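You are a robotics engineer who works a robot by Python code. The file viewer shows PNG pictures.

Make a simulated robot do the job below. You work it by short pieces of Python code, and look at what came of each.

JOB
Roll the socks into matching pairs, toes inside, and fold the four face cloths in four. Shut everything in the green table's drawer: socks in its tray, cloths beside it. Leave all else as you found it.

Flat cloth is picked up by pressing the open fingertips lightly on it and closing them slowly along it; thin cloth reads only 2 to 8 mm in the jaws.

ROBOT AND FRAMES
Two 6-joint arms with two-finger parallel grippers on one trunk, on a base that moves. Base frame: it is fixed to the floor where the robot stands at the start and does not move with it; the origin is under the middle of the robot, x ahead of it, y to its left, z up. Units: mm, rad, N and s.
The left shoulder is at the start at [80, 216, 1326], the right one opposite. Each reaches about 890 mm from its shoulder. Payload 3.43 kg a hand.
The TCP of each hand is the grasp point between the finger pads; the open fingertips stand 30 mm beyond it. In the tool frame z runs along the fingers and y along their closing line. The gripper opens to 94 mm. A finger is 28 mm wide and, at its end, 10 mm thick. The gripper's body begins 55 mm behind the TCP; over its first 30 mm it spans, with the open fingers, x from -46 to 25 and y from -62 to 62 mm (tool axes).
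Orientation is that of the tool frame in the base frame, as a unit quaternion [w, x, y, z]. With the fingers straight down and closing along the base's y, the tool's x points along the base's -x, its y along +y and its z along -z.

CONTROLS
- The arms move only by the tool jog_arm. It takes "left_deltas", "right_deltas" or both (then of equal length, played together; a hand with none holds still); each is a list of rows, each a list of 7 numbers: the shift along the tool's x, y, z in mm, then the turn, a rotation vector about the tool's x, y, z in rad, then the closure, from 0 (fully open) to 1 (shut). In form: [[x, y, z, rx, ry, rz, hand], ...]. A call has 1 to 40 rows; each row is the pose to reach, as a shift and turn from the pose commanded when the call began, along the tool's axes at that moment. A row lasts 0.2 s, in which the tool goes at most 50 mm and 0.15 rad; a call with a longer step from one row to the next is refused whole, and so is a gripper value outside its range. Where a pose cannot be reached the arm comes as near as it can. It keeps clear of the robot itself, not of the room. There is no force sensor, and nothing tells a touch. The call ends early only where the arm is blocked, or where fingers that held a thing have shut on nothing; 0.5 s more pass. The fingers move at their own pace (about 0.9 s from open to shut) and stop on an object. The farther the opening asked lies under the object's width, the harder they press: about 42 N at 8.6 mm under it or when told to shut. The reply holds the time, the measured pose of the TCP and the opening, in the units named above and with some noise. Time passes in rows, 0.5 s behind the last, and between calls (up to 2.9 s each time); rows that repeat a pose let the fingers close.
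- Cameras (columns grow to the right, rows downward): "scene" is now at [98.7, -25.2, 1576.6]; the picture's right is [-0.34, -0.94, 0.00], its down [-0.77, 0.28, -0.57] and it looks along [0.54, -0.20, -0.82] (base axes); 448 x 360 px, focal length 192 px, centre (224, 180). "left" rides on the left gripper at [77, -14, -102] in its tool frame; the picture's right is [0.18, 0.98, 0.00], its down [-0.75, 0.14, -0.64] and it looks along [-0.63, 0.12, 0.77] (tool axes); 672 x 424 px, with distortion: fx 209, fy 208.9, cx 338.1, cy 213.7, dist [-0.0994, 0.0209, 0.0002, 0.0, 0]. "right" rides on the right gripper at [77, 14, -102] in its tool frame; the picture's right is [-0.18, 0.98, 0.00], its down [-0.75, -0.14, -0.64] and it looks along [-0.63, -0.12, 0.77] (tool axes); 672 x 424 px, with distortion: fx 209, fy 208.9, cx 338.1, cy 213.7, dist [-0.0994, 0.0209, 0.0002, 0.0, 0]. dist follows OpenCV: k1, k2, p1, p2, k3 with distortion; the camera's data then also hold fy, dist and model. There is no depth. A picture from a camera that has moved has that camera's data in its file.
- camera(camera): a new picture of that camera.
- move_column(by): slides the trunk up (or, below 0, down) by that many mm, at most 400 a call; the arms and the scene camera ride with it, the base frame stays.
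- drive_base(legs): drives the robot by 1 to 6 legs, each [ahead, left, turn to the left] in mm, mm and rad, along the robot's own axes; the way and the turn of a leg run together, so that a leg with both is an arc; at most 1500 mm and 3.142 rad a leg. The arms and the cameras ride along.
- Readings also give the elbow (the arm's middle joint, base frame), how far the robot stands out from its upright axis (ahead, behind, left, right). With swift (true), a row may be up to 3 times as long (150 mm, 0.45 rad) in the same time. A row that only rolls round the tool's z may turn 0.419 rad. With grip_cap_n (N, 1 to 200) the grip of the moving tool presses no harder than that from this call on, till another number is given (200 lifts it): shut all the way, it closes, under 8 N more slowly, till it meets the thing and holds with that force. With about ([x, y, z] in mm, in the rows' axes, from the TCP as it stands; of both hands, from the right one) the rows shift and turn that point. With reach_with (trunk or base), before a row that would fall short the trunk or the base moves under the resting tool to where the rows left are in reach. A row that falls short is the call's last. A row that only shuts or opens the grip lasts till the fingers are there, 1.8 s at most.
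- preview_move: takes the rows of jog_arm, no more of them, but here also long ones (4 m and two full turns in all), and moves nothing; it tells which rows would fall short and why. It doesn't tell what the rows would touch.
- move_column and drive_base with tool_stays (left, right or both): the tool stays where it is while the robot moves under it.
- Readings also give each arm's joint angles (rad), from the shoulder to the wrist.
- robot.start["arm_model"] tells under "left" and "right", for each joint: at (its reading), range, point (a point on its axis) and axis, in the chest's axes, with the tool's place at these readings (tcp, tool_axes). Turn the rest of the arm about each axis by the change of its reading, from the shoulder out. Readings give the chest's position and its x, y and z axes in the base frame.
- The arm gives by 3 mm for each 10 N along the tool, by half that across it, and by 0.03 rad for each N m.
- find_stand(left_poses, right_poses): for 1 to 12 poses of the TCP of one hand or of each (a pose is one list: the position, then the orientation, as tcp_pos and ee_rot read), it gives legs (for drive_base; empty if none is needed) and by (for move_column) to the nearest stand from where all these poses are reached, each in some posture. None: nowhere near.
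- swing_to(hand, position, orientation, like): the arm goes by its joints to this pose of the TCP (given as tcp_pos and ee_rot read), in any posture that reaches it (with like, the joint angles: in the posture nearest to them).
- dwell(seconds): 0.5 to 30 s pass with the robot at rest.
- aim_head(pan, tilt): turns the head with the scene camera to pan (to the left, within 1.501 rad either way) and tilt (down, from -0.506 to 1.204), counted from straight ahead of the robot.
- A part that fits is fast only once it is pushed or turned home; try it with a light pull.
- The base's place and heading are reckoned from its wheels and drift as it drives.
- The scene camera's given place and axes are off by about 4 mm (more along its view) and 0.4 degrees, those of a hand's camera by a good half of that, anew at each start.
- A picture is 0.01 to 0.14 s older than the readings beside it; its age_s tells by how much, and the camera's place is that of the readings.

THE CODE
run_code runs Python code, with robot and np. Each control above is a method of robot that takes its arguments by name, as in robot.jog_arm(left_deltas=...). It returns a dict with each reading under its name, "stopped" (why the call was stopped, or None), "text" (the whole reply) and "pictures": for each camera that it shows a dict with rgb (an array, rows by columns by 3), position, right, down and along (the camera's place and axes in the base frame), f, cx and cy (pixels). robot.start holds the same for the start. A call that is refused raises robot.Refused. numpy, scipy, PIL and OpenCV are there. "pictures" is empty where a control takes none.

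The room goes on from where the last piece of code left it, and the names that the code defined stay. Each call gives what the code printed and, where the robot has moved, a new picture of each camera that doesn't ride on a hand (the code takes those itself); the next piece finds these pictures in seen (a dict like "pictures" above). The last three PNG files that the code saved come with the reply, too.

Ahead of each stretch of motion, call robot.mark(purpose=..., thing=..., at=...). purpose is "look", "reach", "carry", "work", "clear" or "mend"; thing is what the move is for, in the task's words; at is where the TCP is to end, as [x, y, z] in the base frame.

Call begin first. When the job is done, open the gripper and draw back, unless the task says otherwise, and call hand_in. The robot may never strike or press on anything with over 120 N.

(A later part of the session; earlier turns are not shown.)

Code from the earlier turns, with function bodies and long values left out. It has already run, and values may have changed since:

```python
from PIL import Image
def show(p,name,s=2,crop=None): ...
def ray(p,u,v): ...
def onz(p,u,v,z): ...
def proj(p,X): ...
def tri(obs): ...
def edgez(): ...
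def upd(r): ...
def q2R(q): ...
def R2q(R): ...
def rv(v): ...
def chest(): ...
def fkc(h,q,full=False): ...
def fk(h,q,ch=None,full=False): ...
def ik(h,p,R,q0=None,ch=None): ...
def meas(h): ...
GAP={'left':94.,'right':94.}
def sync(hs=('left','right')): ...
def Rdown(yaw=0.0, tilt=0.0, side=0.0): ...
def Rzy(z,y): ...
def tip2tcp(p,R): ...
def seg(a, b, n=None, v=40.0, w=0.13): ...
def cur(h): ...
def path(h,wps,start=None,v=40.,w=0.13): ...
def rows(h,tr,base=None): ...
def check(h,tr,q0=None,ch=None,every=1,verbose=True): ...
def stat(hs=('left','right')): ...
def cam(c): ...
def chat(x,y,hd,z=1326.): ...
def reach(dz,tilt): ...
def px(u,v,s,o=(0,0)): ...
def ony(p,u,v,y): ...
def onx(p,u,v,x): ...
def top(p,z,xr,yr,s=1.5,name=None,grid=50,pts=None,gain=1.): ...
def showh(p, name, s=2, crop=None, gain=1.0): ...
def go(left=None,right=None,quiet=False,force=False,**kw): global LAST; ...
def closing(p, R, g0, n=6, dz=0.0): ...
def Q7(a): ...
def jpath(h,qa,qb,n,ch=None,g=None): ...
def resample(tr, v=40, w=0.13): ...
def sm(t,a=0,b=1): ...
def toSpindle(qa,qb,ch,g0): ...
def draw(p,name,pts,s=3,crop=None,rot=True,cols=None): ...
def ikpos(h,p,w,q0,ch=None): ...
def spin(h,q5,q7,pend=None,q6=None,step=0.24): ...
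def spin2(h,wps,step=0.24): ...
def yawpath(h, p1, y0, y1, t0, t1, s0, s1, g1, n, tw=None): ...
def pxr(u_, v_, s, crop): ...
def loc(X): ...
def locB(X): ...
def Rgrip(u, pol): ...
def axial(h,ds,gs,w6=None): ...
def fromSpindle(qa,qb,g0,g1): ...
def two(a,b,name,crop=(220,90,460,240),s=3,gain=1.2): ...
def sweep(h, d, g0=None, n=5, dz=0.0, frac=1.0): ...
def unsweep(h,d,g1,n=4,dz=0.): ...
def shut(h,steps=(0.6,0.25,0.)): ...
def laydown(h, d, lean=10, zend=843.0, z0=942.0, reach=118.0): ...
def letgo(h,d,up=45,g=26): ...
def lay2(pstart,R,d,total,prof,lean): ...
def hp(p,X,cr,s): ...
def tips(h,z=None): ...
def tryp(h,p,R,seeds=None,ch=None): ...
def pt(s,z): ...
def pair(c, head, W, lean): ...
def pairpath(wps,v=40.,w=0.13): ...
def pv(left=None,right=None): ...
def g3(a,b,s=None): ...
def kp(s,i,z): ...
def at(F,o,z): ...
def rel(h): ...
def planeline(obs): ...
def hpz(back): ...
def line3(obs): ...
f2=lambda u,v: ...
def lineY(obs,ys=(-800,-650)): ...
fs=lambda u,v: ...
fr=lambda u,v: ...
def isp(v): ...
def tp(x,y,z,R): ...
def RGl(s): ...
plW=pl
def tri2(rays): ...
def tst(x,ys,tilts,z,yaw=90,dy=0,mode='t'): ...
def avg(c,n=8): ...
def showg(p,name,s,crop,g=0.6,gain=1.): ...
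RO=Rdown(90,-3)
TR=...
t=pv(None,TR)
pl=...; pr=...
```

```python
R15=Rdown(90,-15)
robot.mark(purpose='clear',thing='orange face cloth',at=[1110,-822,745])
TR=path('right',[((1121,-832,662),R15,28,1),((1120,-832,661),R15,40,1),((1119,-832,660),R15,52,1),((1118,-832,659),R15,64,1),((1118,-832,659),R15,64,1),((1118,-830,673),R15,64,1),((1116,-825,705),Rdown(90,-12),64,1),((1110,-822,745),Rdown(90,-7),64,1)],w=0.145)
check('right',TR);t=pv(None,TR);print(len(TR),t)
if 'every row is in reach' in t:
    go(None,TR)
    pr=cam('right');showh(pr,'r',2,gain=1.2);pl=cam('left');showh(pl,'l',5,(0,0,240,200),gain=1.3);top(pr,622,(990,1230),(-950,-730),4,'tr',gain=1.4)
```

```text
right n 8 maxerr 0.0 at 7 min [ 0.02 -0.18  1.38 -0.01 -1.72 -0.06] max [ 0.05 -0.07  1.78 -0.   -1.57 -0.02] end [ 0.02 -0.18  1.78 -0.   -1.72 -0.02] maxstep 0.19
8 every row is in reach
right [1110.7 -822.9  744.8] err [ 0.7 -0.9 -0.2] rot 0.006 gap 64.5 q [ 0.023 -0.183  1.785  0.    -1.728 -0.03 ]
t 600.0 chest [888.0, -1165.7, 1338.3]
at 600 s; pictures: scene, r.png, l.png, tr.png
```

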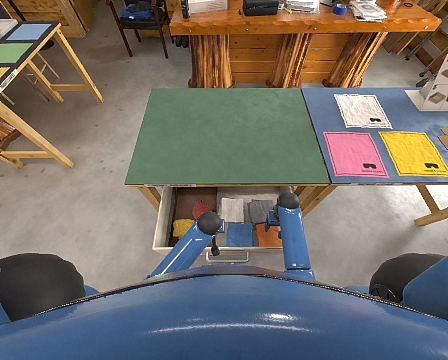

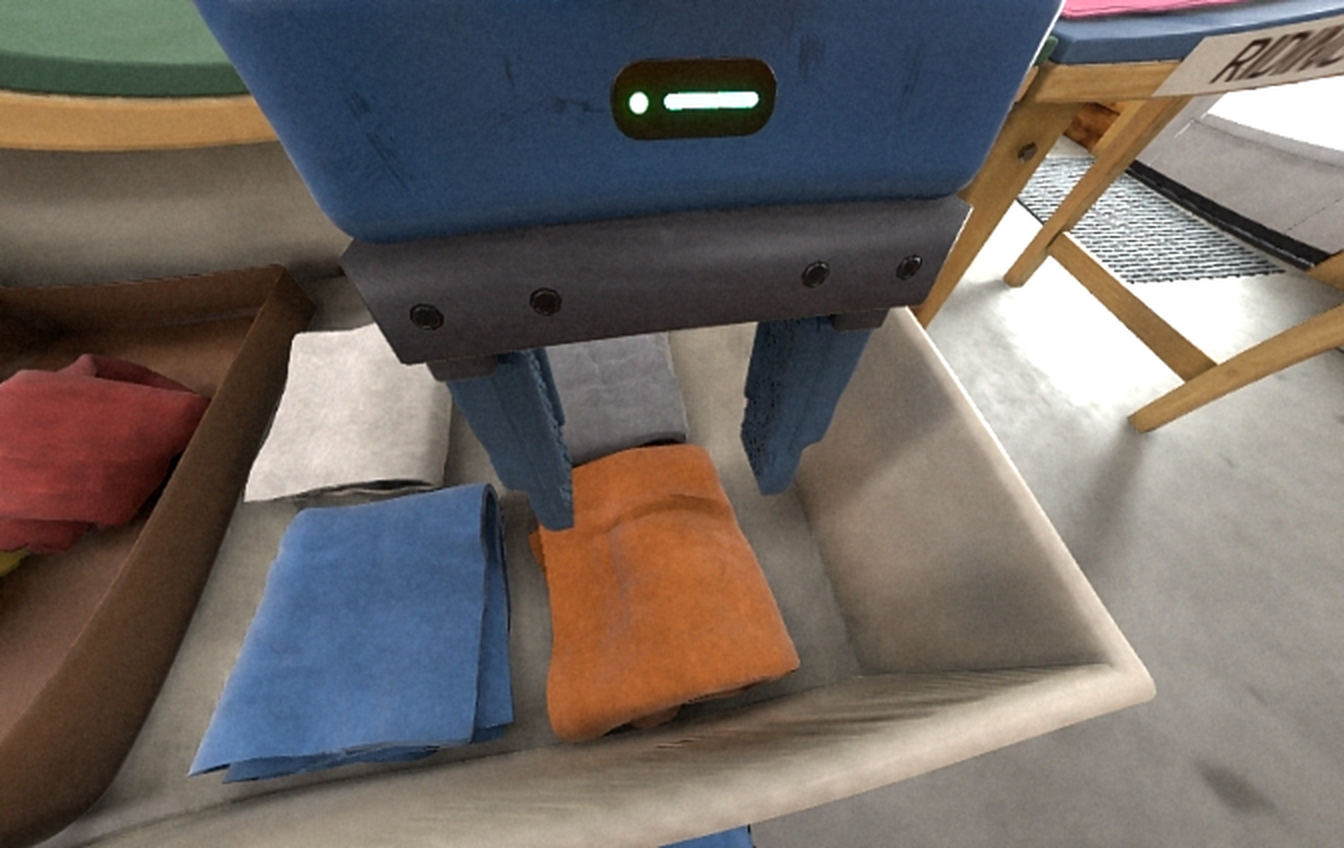

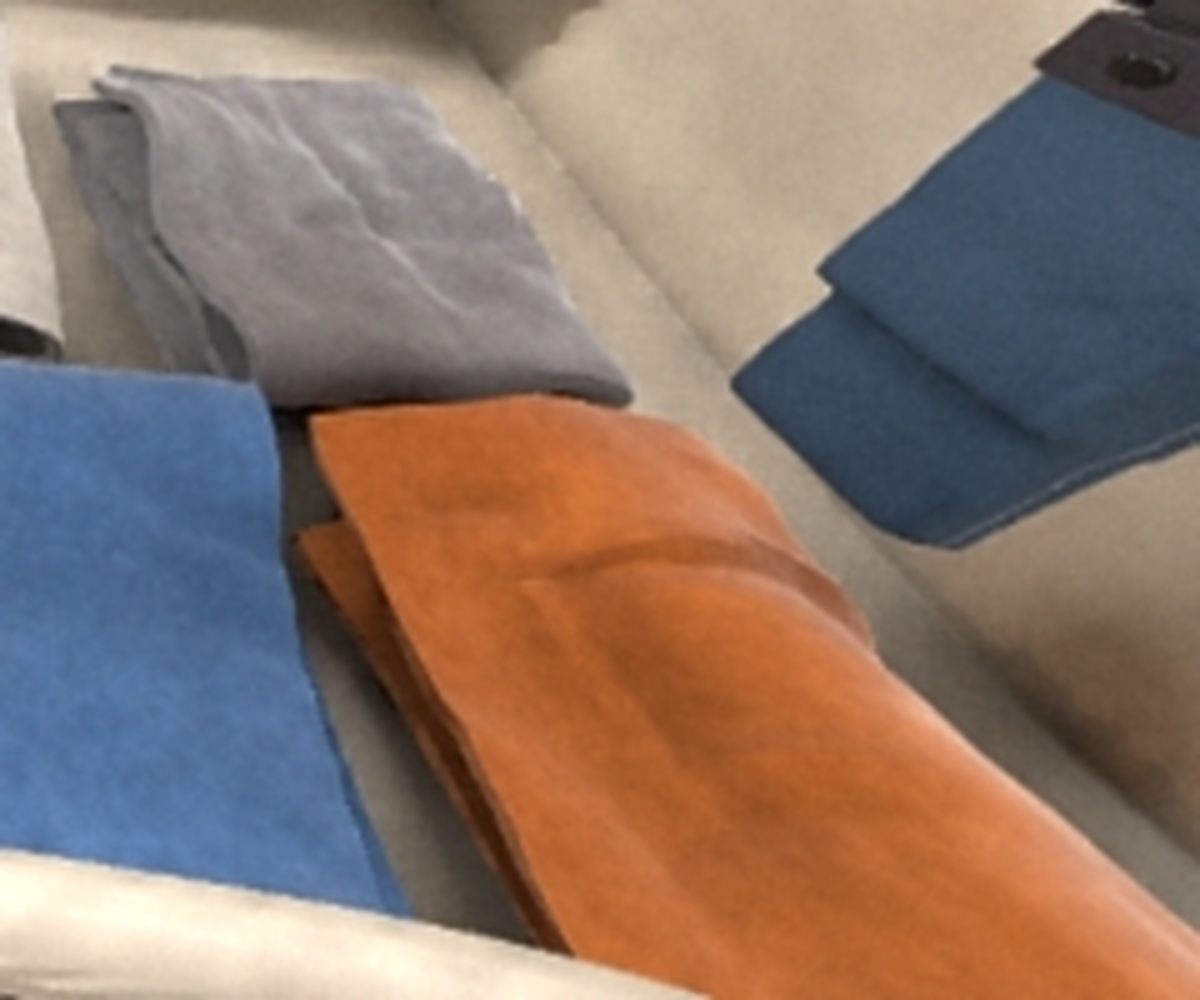

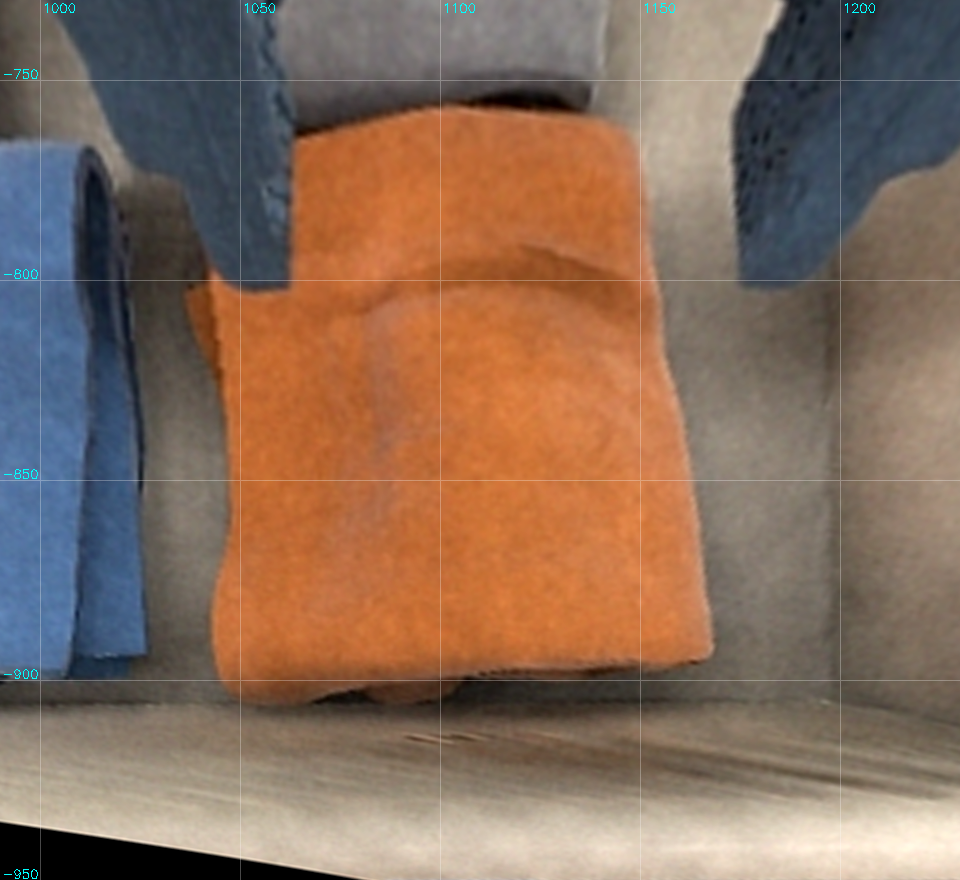

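```python
pa=avg('right',6);showg(pa,'r',8,(255,40,425,210),0.75,1.5)
pb=avg('left',6);showg(pb,'l',6,(0,0,220,130),0.8,1.3)
ps=cam('scene');show(ps,'s',12,(215,190,305,260))
```

```text
at 600 s; pictures: r.png, l.png, s.png
```

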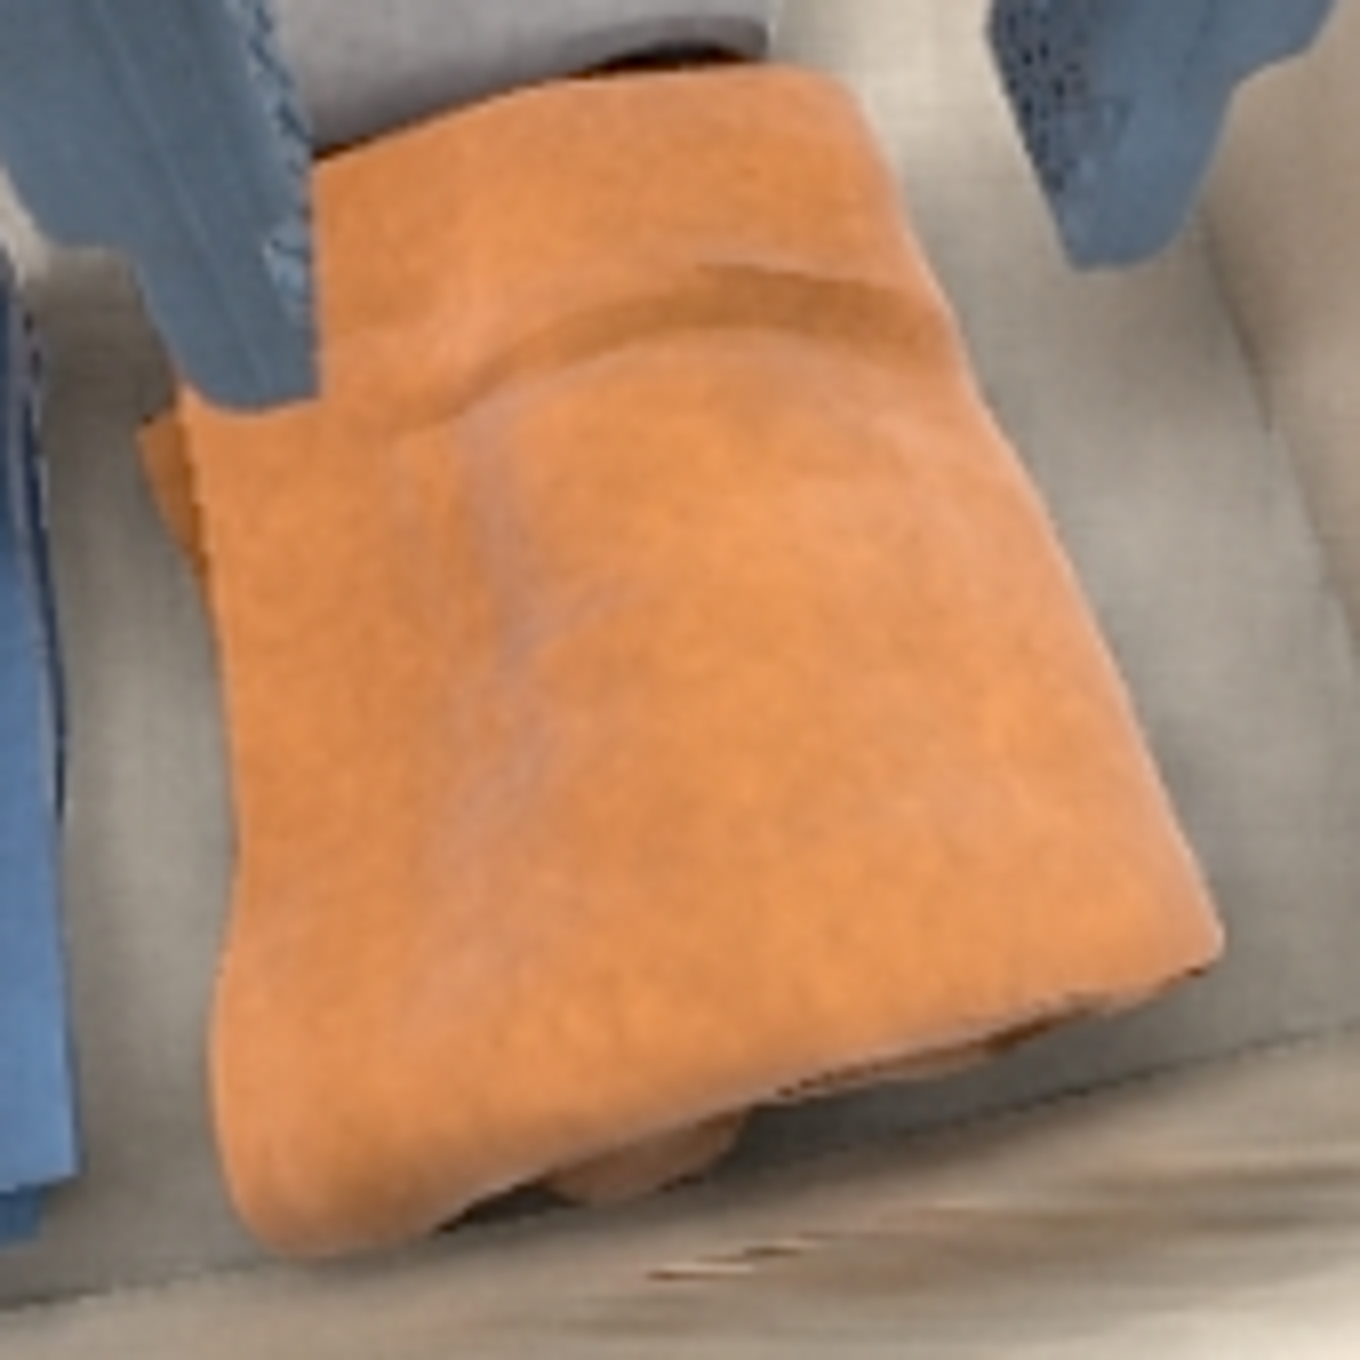

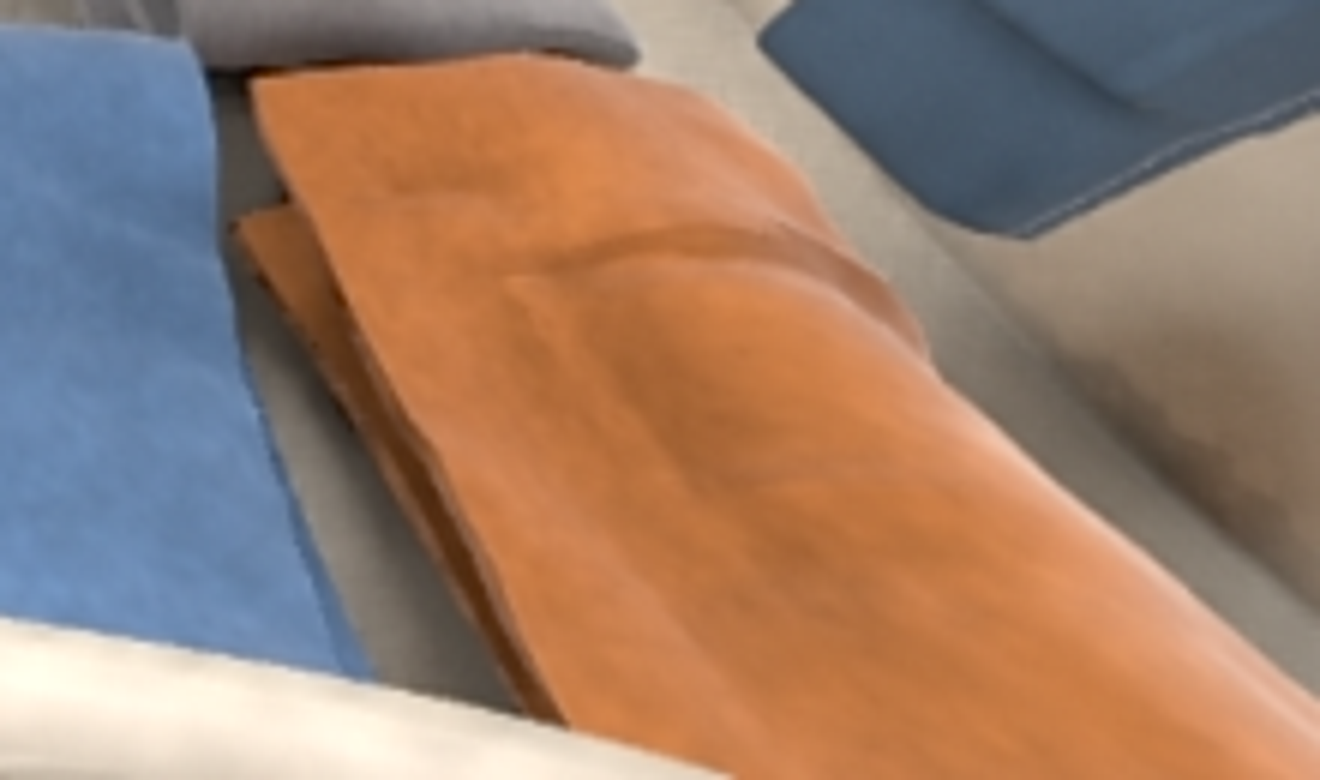

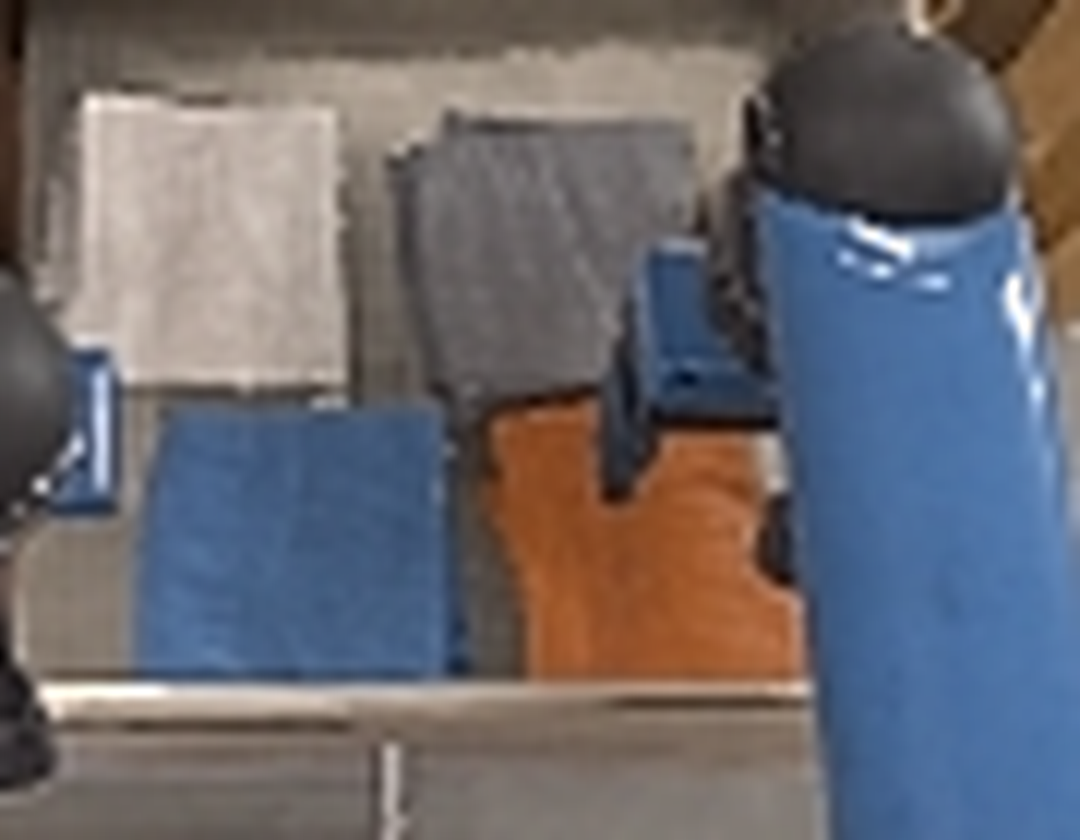

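```python
ca=(255,40,425,210);cb=(0,0,220,130)
print('step crest',tri([(pa,*pxr(700,264,8,ca)),(pb,*pxr(760,222,6,cb))]))
print('step left',tri([(pa,*pxr(460,410,8,ca)),(pb,*pxr(520,278,6,cb))]))
print('low corner',tri([(pa,*pxr(137,430,8,ca)),(pb,*pxr(230,220,6,cb))]))
print('far crest',tri([(pa,*pxr(540,82,8,ca)),(pb,*pxr(525,52,6,cb))]))
print('far right',tri([(pa,*pxr(830,78,8,ca)),(pb,*pxr(690,88,6,cb))]))
for z in (625,645):
    a=top(pa|{'rgb':pa['rgb'].astype(np.uint8)},z,(1010,1210),(-930,-740),3,gain=1.4);b=top(pb|{'rgb':pb['rgb'].astype(np.uint8)},z,(1010,1210),(-930,-740),3,gain=1.4)
    Image.fromarray(np.hstack([a,b])).save('c%d.png'%z)
```

```text
step crest (array([1116.5, -807.9,  657.5]), [2.3, 2.3])
step left (array([1083.3, -815. ,  636.5]), [2.7, 2.7])
low corner (array([1037.1, -805.9,  623.8]), [2.2, 2.2])
far crest (array([1100. , -773.5,  649.4]), [1.9, 1.9])
far right (array([1142. , -773. ,  641.2]), [0.2, 0.2])
at 600 s; pictures: c625.png, c645.png
```

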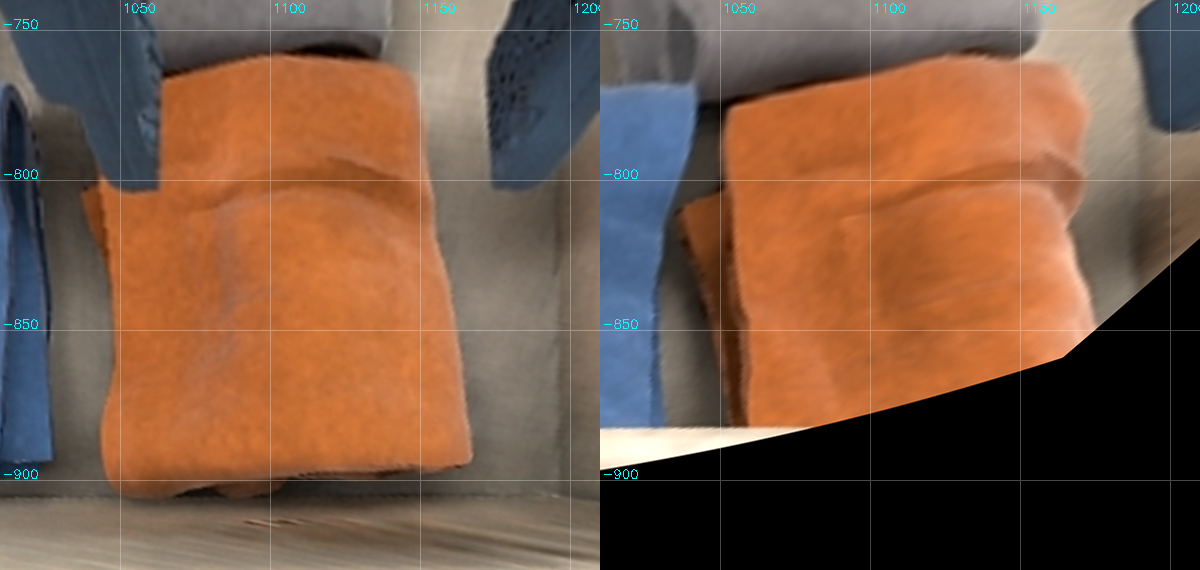

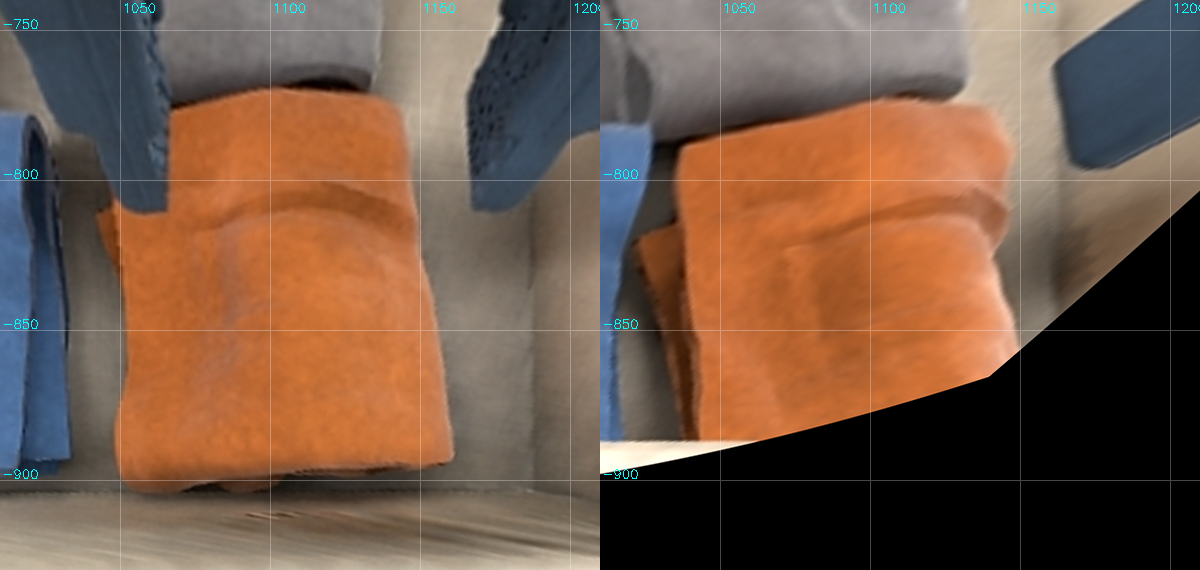

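```python
R18=Rdown(90,-18)
robot.mark(purpose='mend',thing='orange face cloth',at=[1104,-841,653])
TR=path('right',[((1102,-835,715),Rdown(90,-14),52,1),((1099,-841,692),R18,52,1),((1095,-841,676),R18,52,1),((1091,-841,663),R18,52,1),((1089,-841,654),R18,52,1),((1091,-841,653),R18,62,1),((1097,-841,653),R18,72,1),((1102,-841,653),R18,78,1),((1104,-841,653),R18,78,1)],w=0.145)
check('right',TR);t=pv(None,TR);print(len(TR),t)
if 'every row is in reach' in t:
    go(None,TR)
    pr=cam('right');showh(pr,'r',2,gain=1.3);pl=cam('left');showh(pl,'l',5,(0,0,240,200),gain=1.3)
```

```text
right n 9 maxerr 0.0 at 0 min [-0.05 -0.14  1.34 -0.   -1.74 -0.  ] max [-0.   -0.06  1.63  0.01 -1.59  0.05] end [-0.   -0.06  1.34 -0.   -1.59 -0.  ] maxstep 0.12
9 every row is in reach
right [1102.5 -839.6  657.1] err [-1.5  1.4  4.1] rot 0.012 gap 77.4 q [-0.012 -0.061  1.354 -0.007 -1.606  0.009]
t 602.1 chest [886.8, -1166.2, 1338.3]
at 602 s; pictures: scene, r.png, l.png
```

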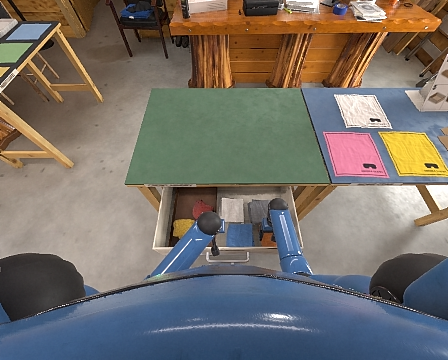

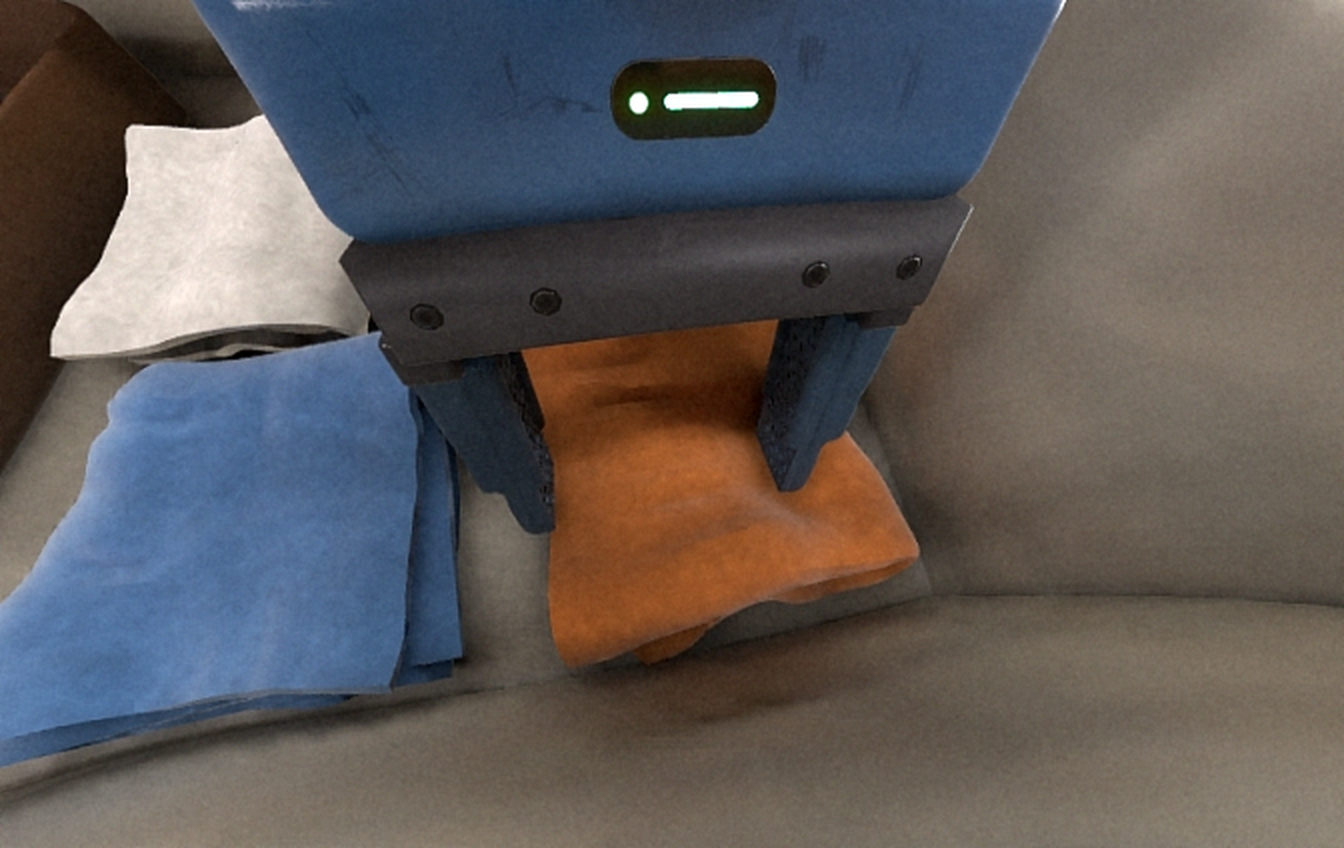

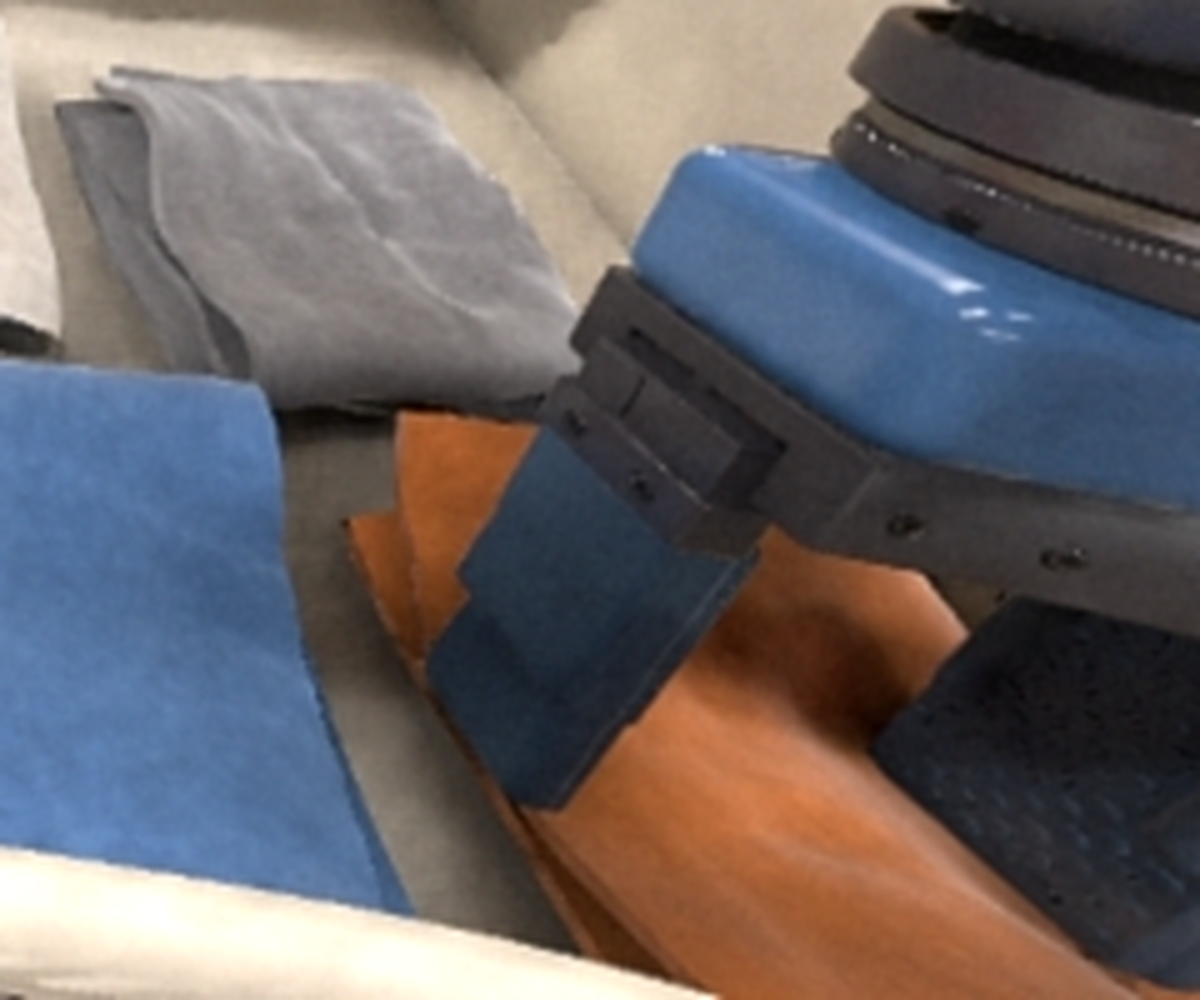

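```python
robot.mark(purpose='clear',thing='orange face cloth',at=[1115,-835,770])
TR=path('right',[((1104,-840,668),R18,78,1),((1106,-838,700),Rdown(90,-14),78,1),((1110,-836,738),Rdown(90,-8),78,1),((1115,-835,770),Rdown(90,-3),78,1)],w=0.145)
check('right',TR);t=pv(None,TR);print(len(TR),t)
if 'every row is in reach' in t:
    go(None,TR)
    pa=avg('right',5);showg(pa,'r',2,(0,0,672,424),0.9,1.3);pb=avg('left',5);showg(pb,'l',5,(0,0,240,200),0.9,1.3);top(pa|{'rgb':pa['rgb'].astype(np.uint8)},625,(990,1230),(-950,-730),4,'tr',gain=1.4)
```

```text
right n 4 maxerr 0.0 at 1 min [ 0.   -0.26  1.4  -0.   -1.73 -0.05] max [ 0.04 -0.07  1.93  0.   -1.64 -0.  ] end [ 0.04 -0.26  1.93 -0.   -1.73 -0.05] maxstep 0.20
4 every row is in reach
right [1115.3 -835.4  770. ] err [ 0.3 -0.4  0. ] rot 0.003 gap 78.0 q [ 0.04  -0.26   1.936 -0.002 -1.73  -0.047]
t 603.3 chest [888.3, -1165.7, 1338.3]
at 603 s; pictures: scene, r.png, l.png, tr.png
```

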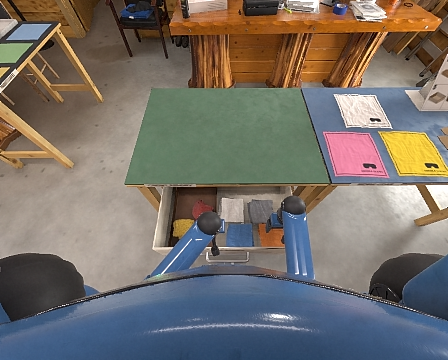

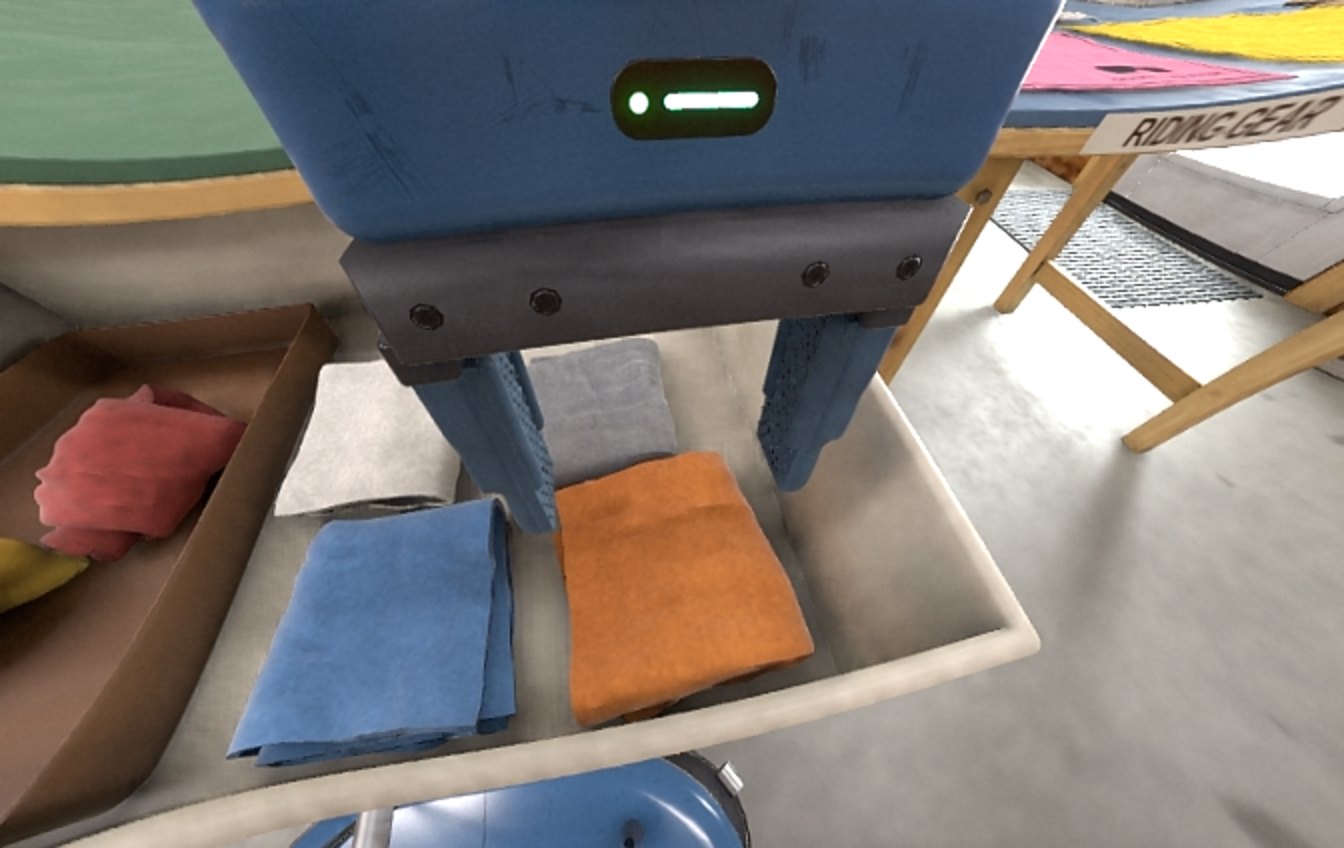

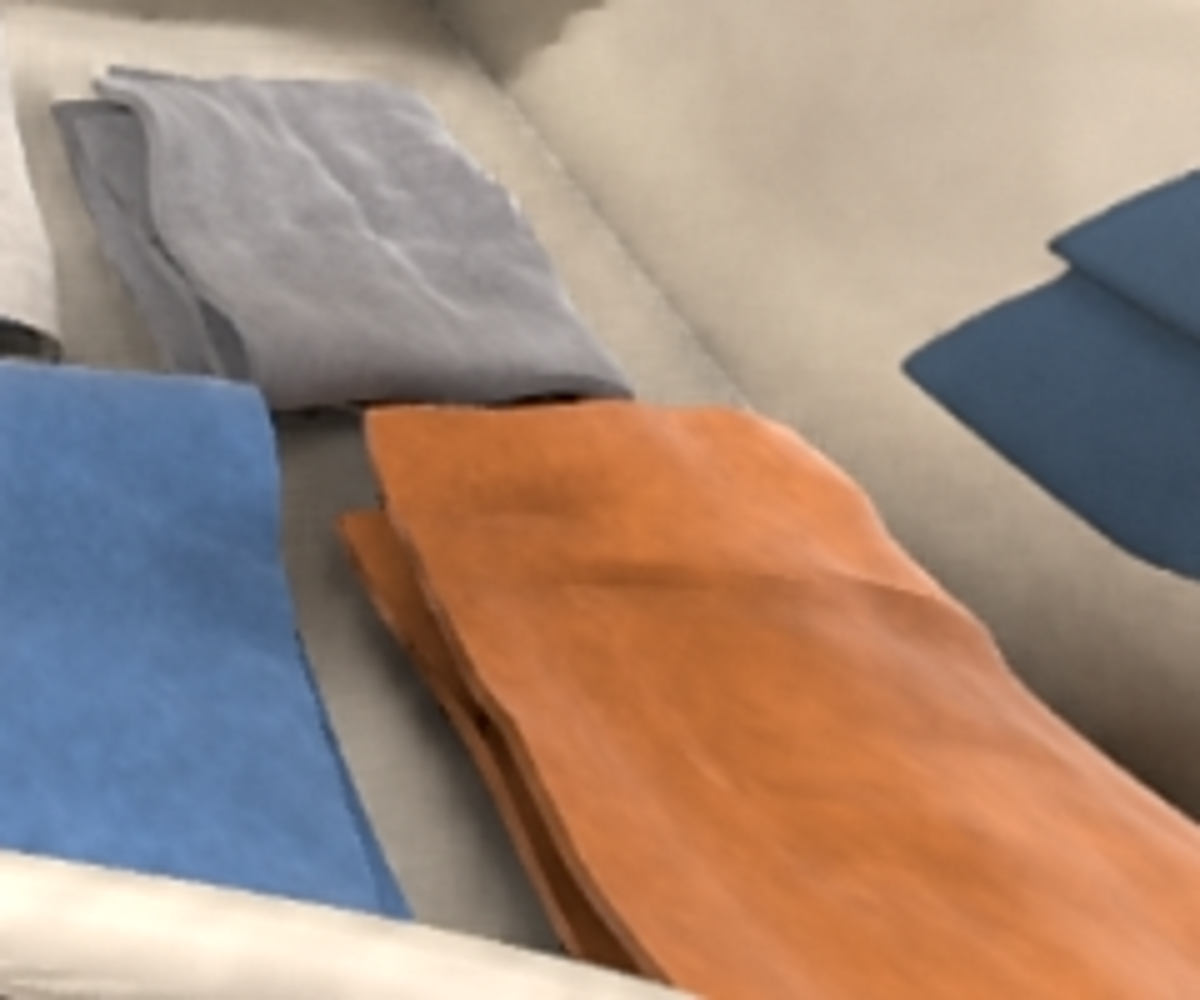

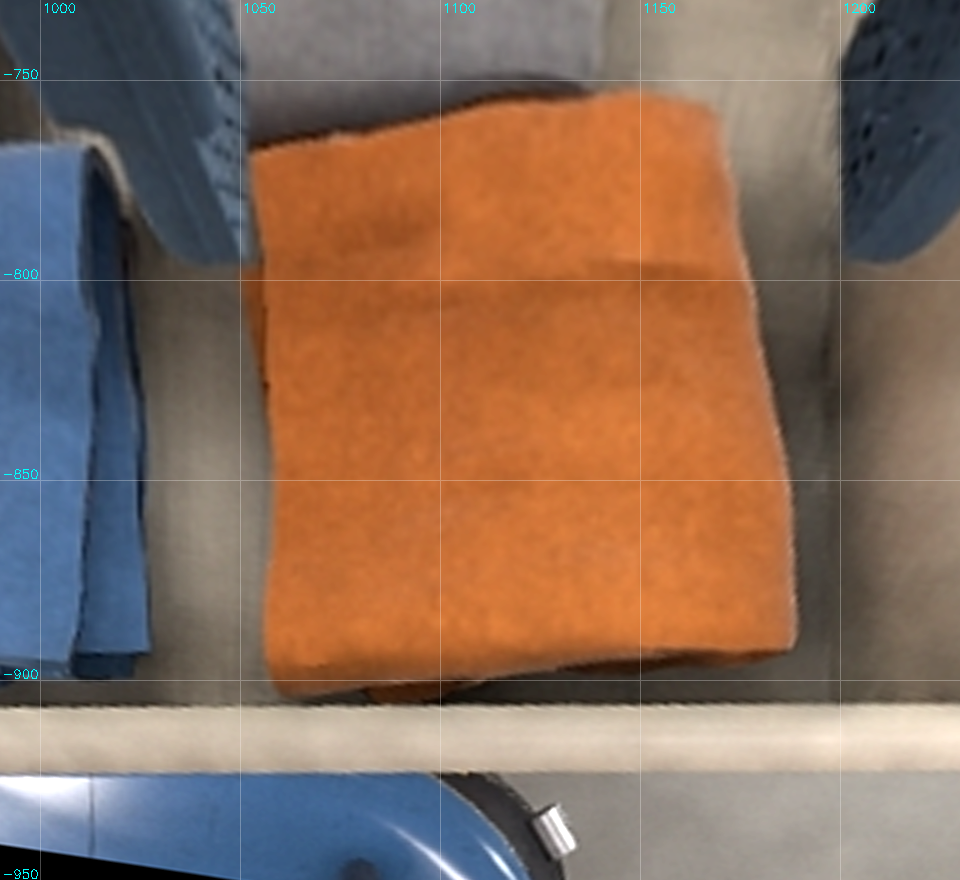

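```python
robot.mark(purpose='reach',thing='drawer front',at=[880,-955,745])
TR=path('right',[((1130,-838,800),Rdown(90,4),88,1),((1145,-840,825),Rdown(90,10),94,1)],w=0.145)
TL=path('left',[((850,-850,805),Rdown(90,16),0,1),((862,-860,812),Rdown(90,19),0,1)],w=0.145)
check('right',TR);check('left',TL);t=pv(TL,TR);print(t)
if 'every row is in reach' in t:
    go(TL,TR)
    pa=avg('left',4);showg(pa,'l',2,(0,0,672,424),0.9,1.2);ps=cam('scene');show(ps,'s',7,(140,165,320,280))
```

```text
right n 2 maxerr 0.0 at 1 min [ 0.11 -0.39  2.08  0.01 -1.68 -0.19] max [ 0.19 -0.33  2.19  0.03 -1.63 -0.11] end [ 0.19 -0.39  2.19  0.03 -1.63 -0.19] maxstep 0.11
left n 2 maxerr 0.0 at 1 min [-0.87 -0.3   2.04 -0.25 -1.55  0.76] max [-0.78 -0.29  2.06 -0.2  -1.55  0.85] end [-0.87 -0.3   2.06 -0.25 -1.55  0.85] maxstep 0.09
every row is in reach
left [ 861.4 -861.5  812.9] err [-0.6 -1.5  0.9] rot 0.004 gap 0.0 q [-0.873 -0.304  2.07  -0.25  -1.552  0.85 ]
right [1145.5 -840.8  825.5] err [ 0.5 -0.8  0.5] rot 0.004 gap 93.9 q [ 0.195 -0.389  2.196  0.037 -1.637 -0.197]
t 604.6 chest [888.1, -1165.9, 1338.3]
at 605 s; pictures: scene, l.png, s.png
```

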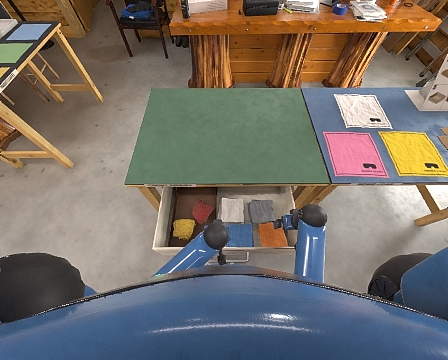

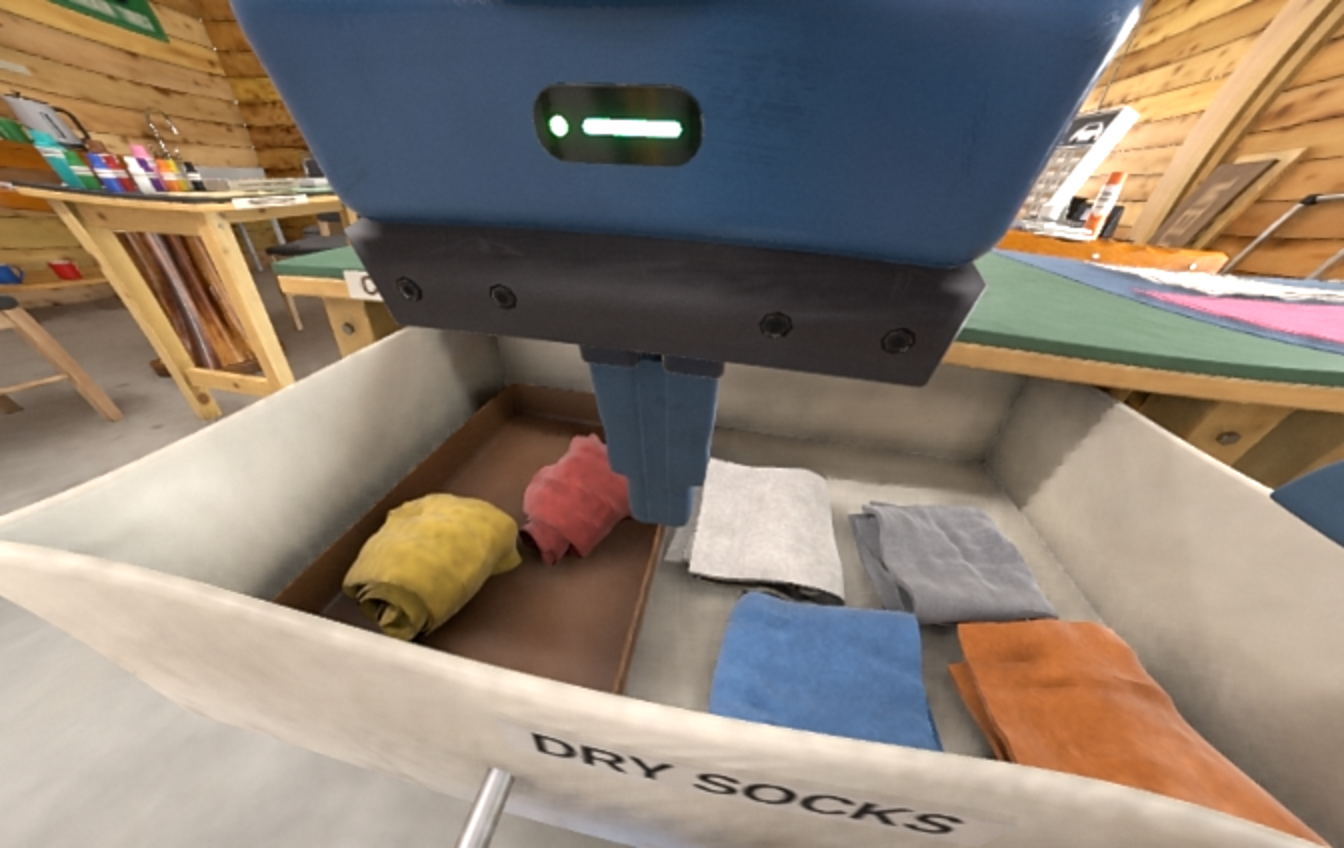

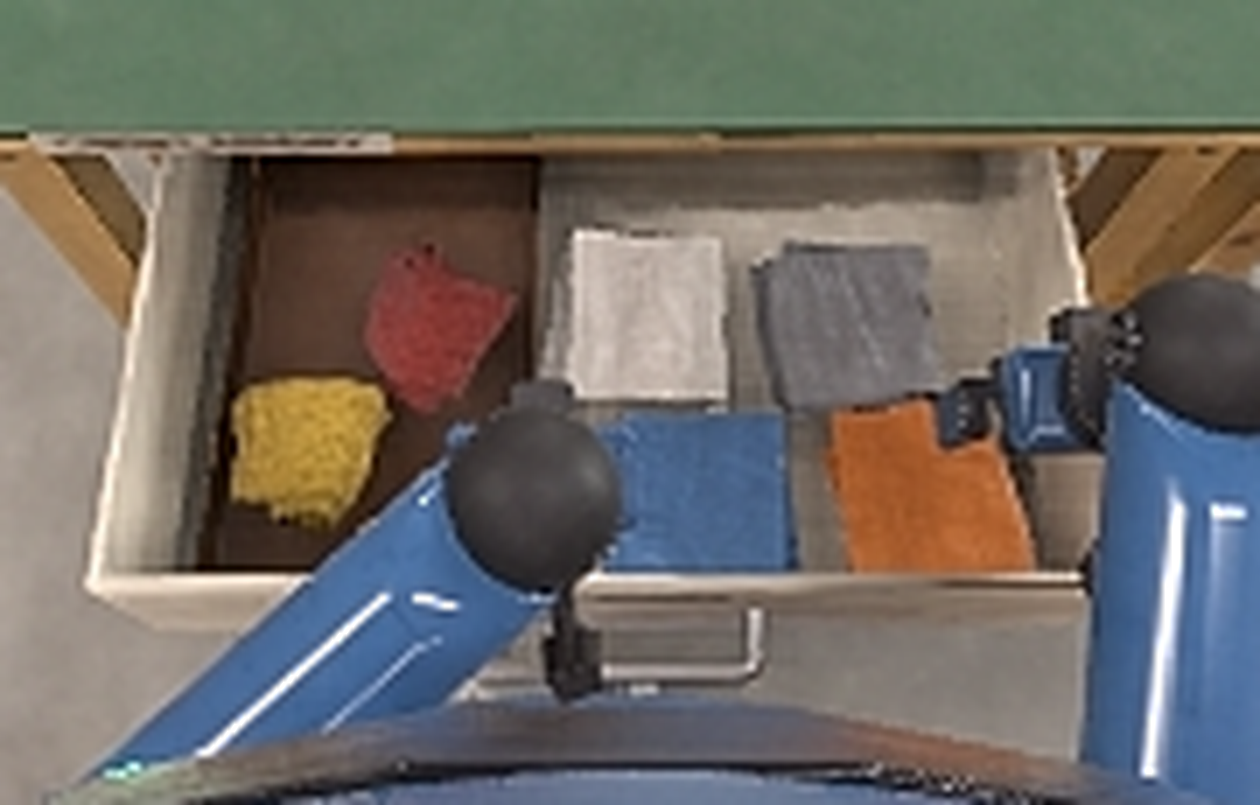

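```python
top(plW,0,(0,2200),(-2400,-600),0.5,'tb',grid=200)
```

```text
at 605 s; pictures: tb.png
```

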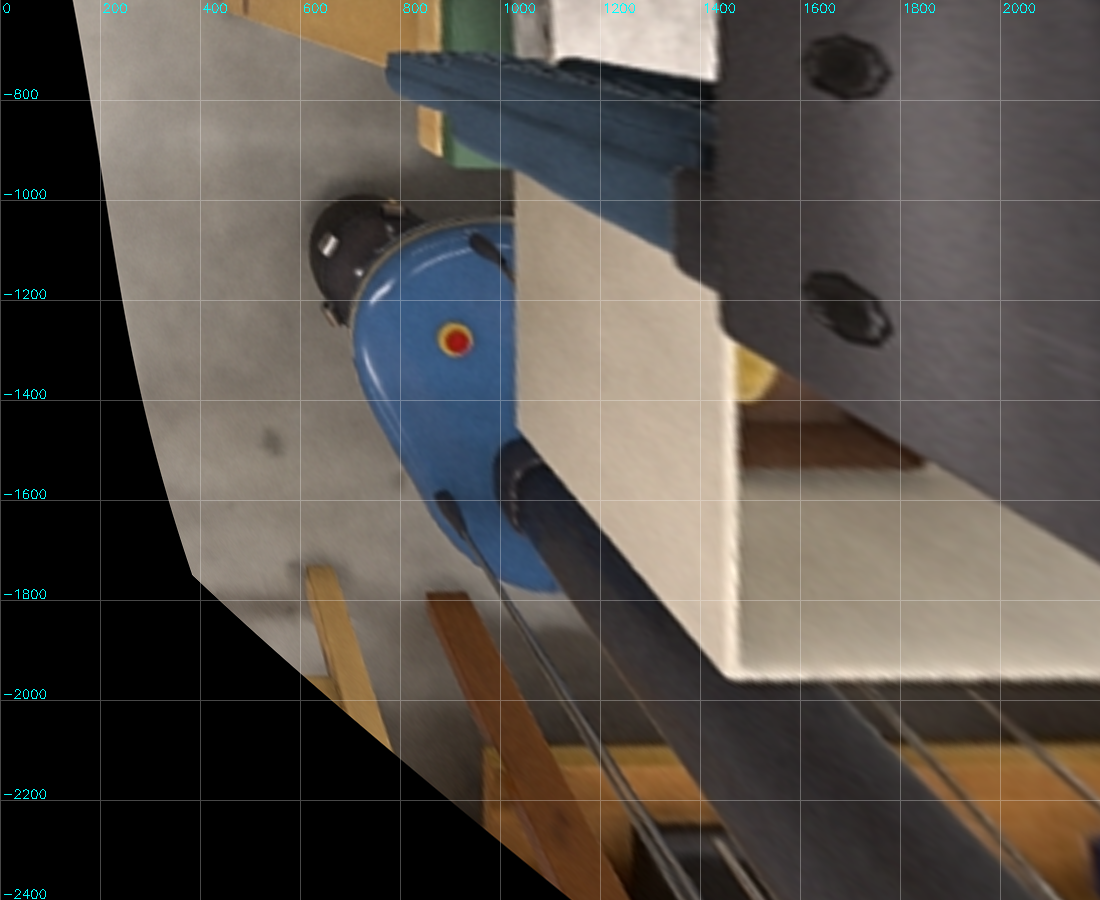

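```python
r=upd(robot.drive_base(legs=[[-85,0,0]]));print(r['stopped'],r['robot x, y, heading'] if 'robot x, y, heading' in r else r['text'])
r=upd(robot.dwell(seconds=0.5));sync();GAP['left']=0.;stat()
pa=avg('left',3);pb=avg('right',3);ps=cam('scene');showg(pa,'l',2,(0,0,672,424),0.9,1.2);showg(pb,'r',2,(0,0,672,424),0.9,1.2)
top(pb|{'rgb':pb['rgb'].astype(np.uint8)},757,(780,1260),(-1000,-600),2.5,'tr')
```

```text
None [892.8, -1252.3, 1.567]
left [ 861.1 -948.1  812.9] err [0. 0. 0.] rot 0.000 gap 0.0 q [-0.873 -0.304  2.07  -0.25  -1.552  0.85 ]
right [1145.2 -927.3  825.3] err [0. 0. 0.] rot 0.000 gap 93.9 q [ 0.195 -0.389  2.196  0.037 -1.635 -0.197]
t 606.8 chest [887.7, -1252.7, 1338.3]
at 607 s; pictures: scene, l.png, r.png, tr.png
```

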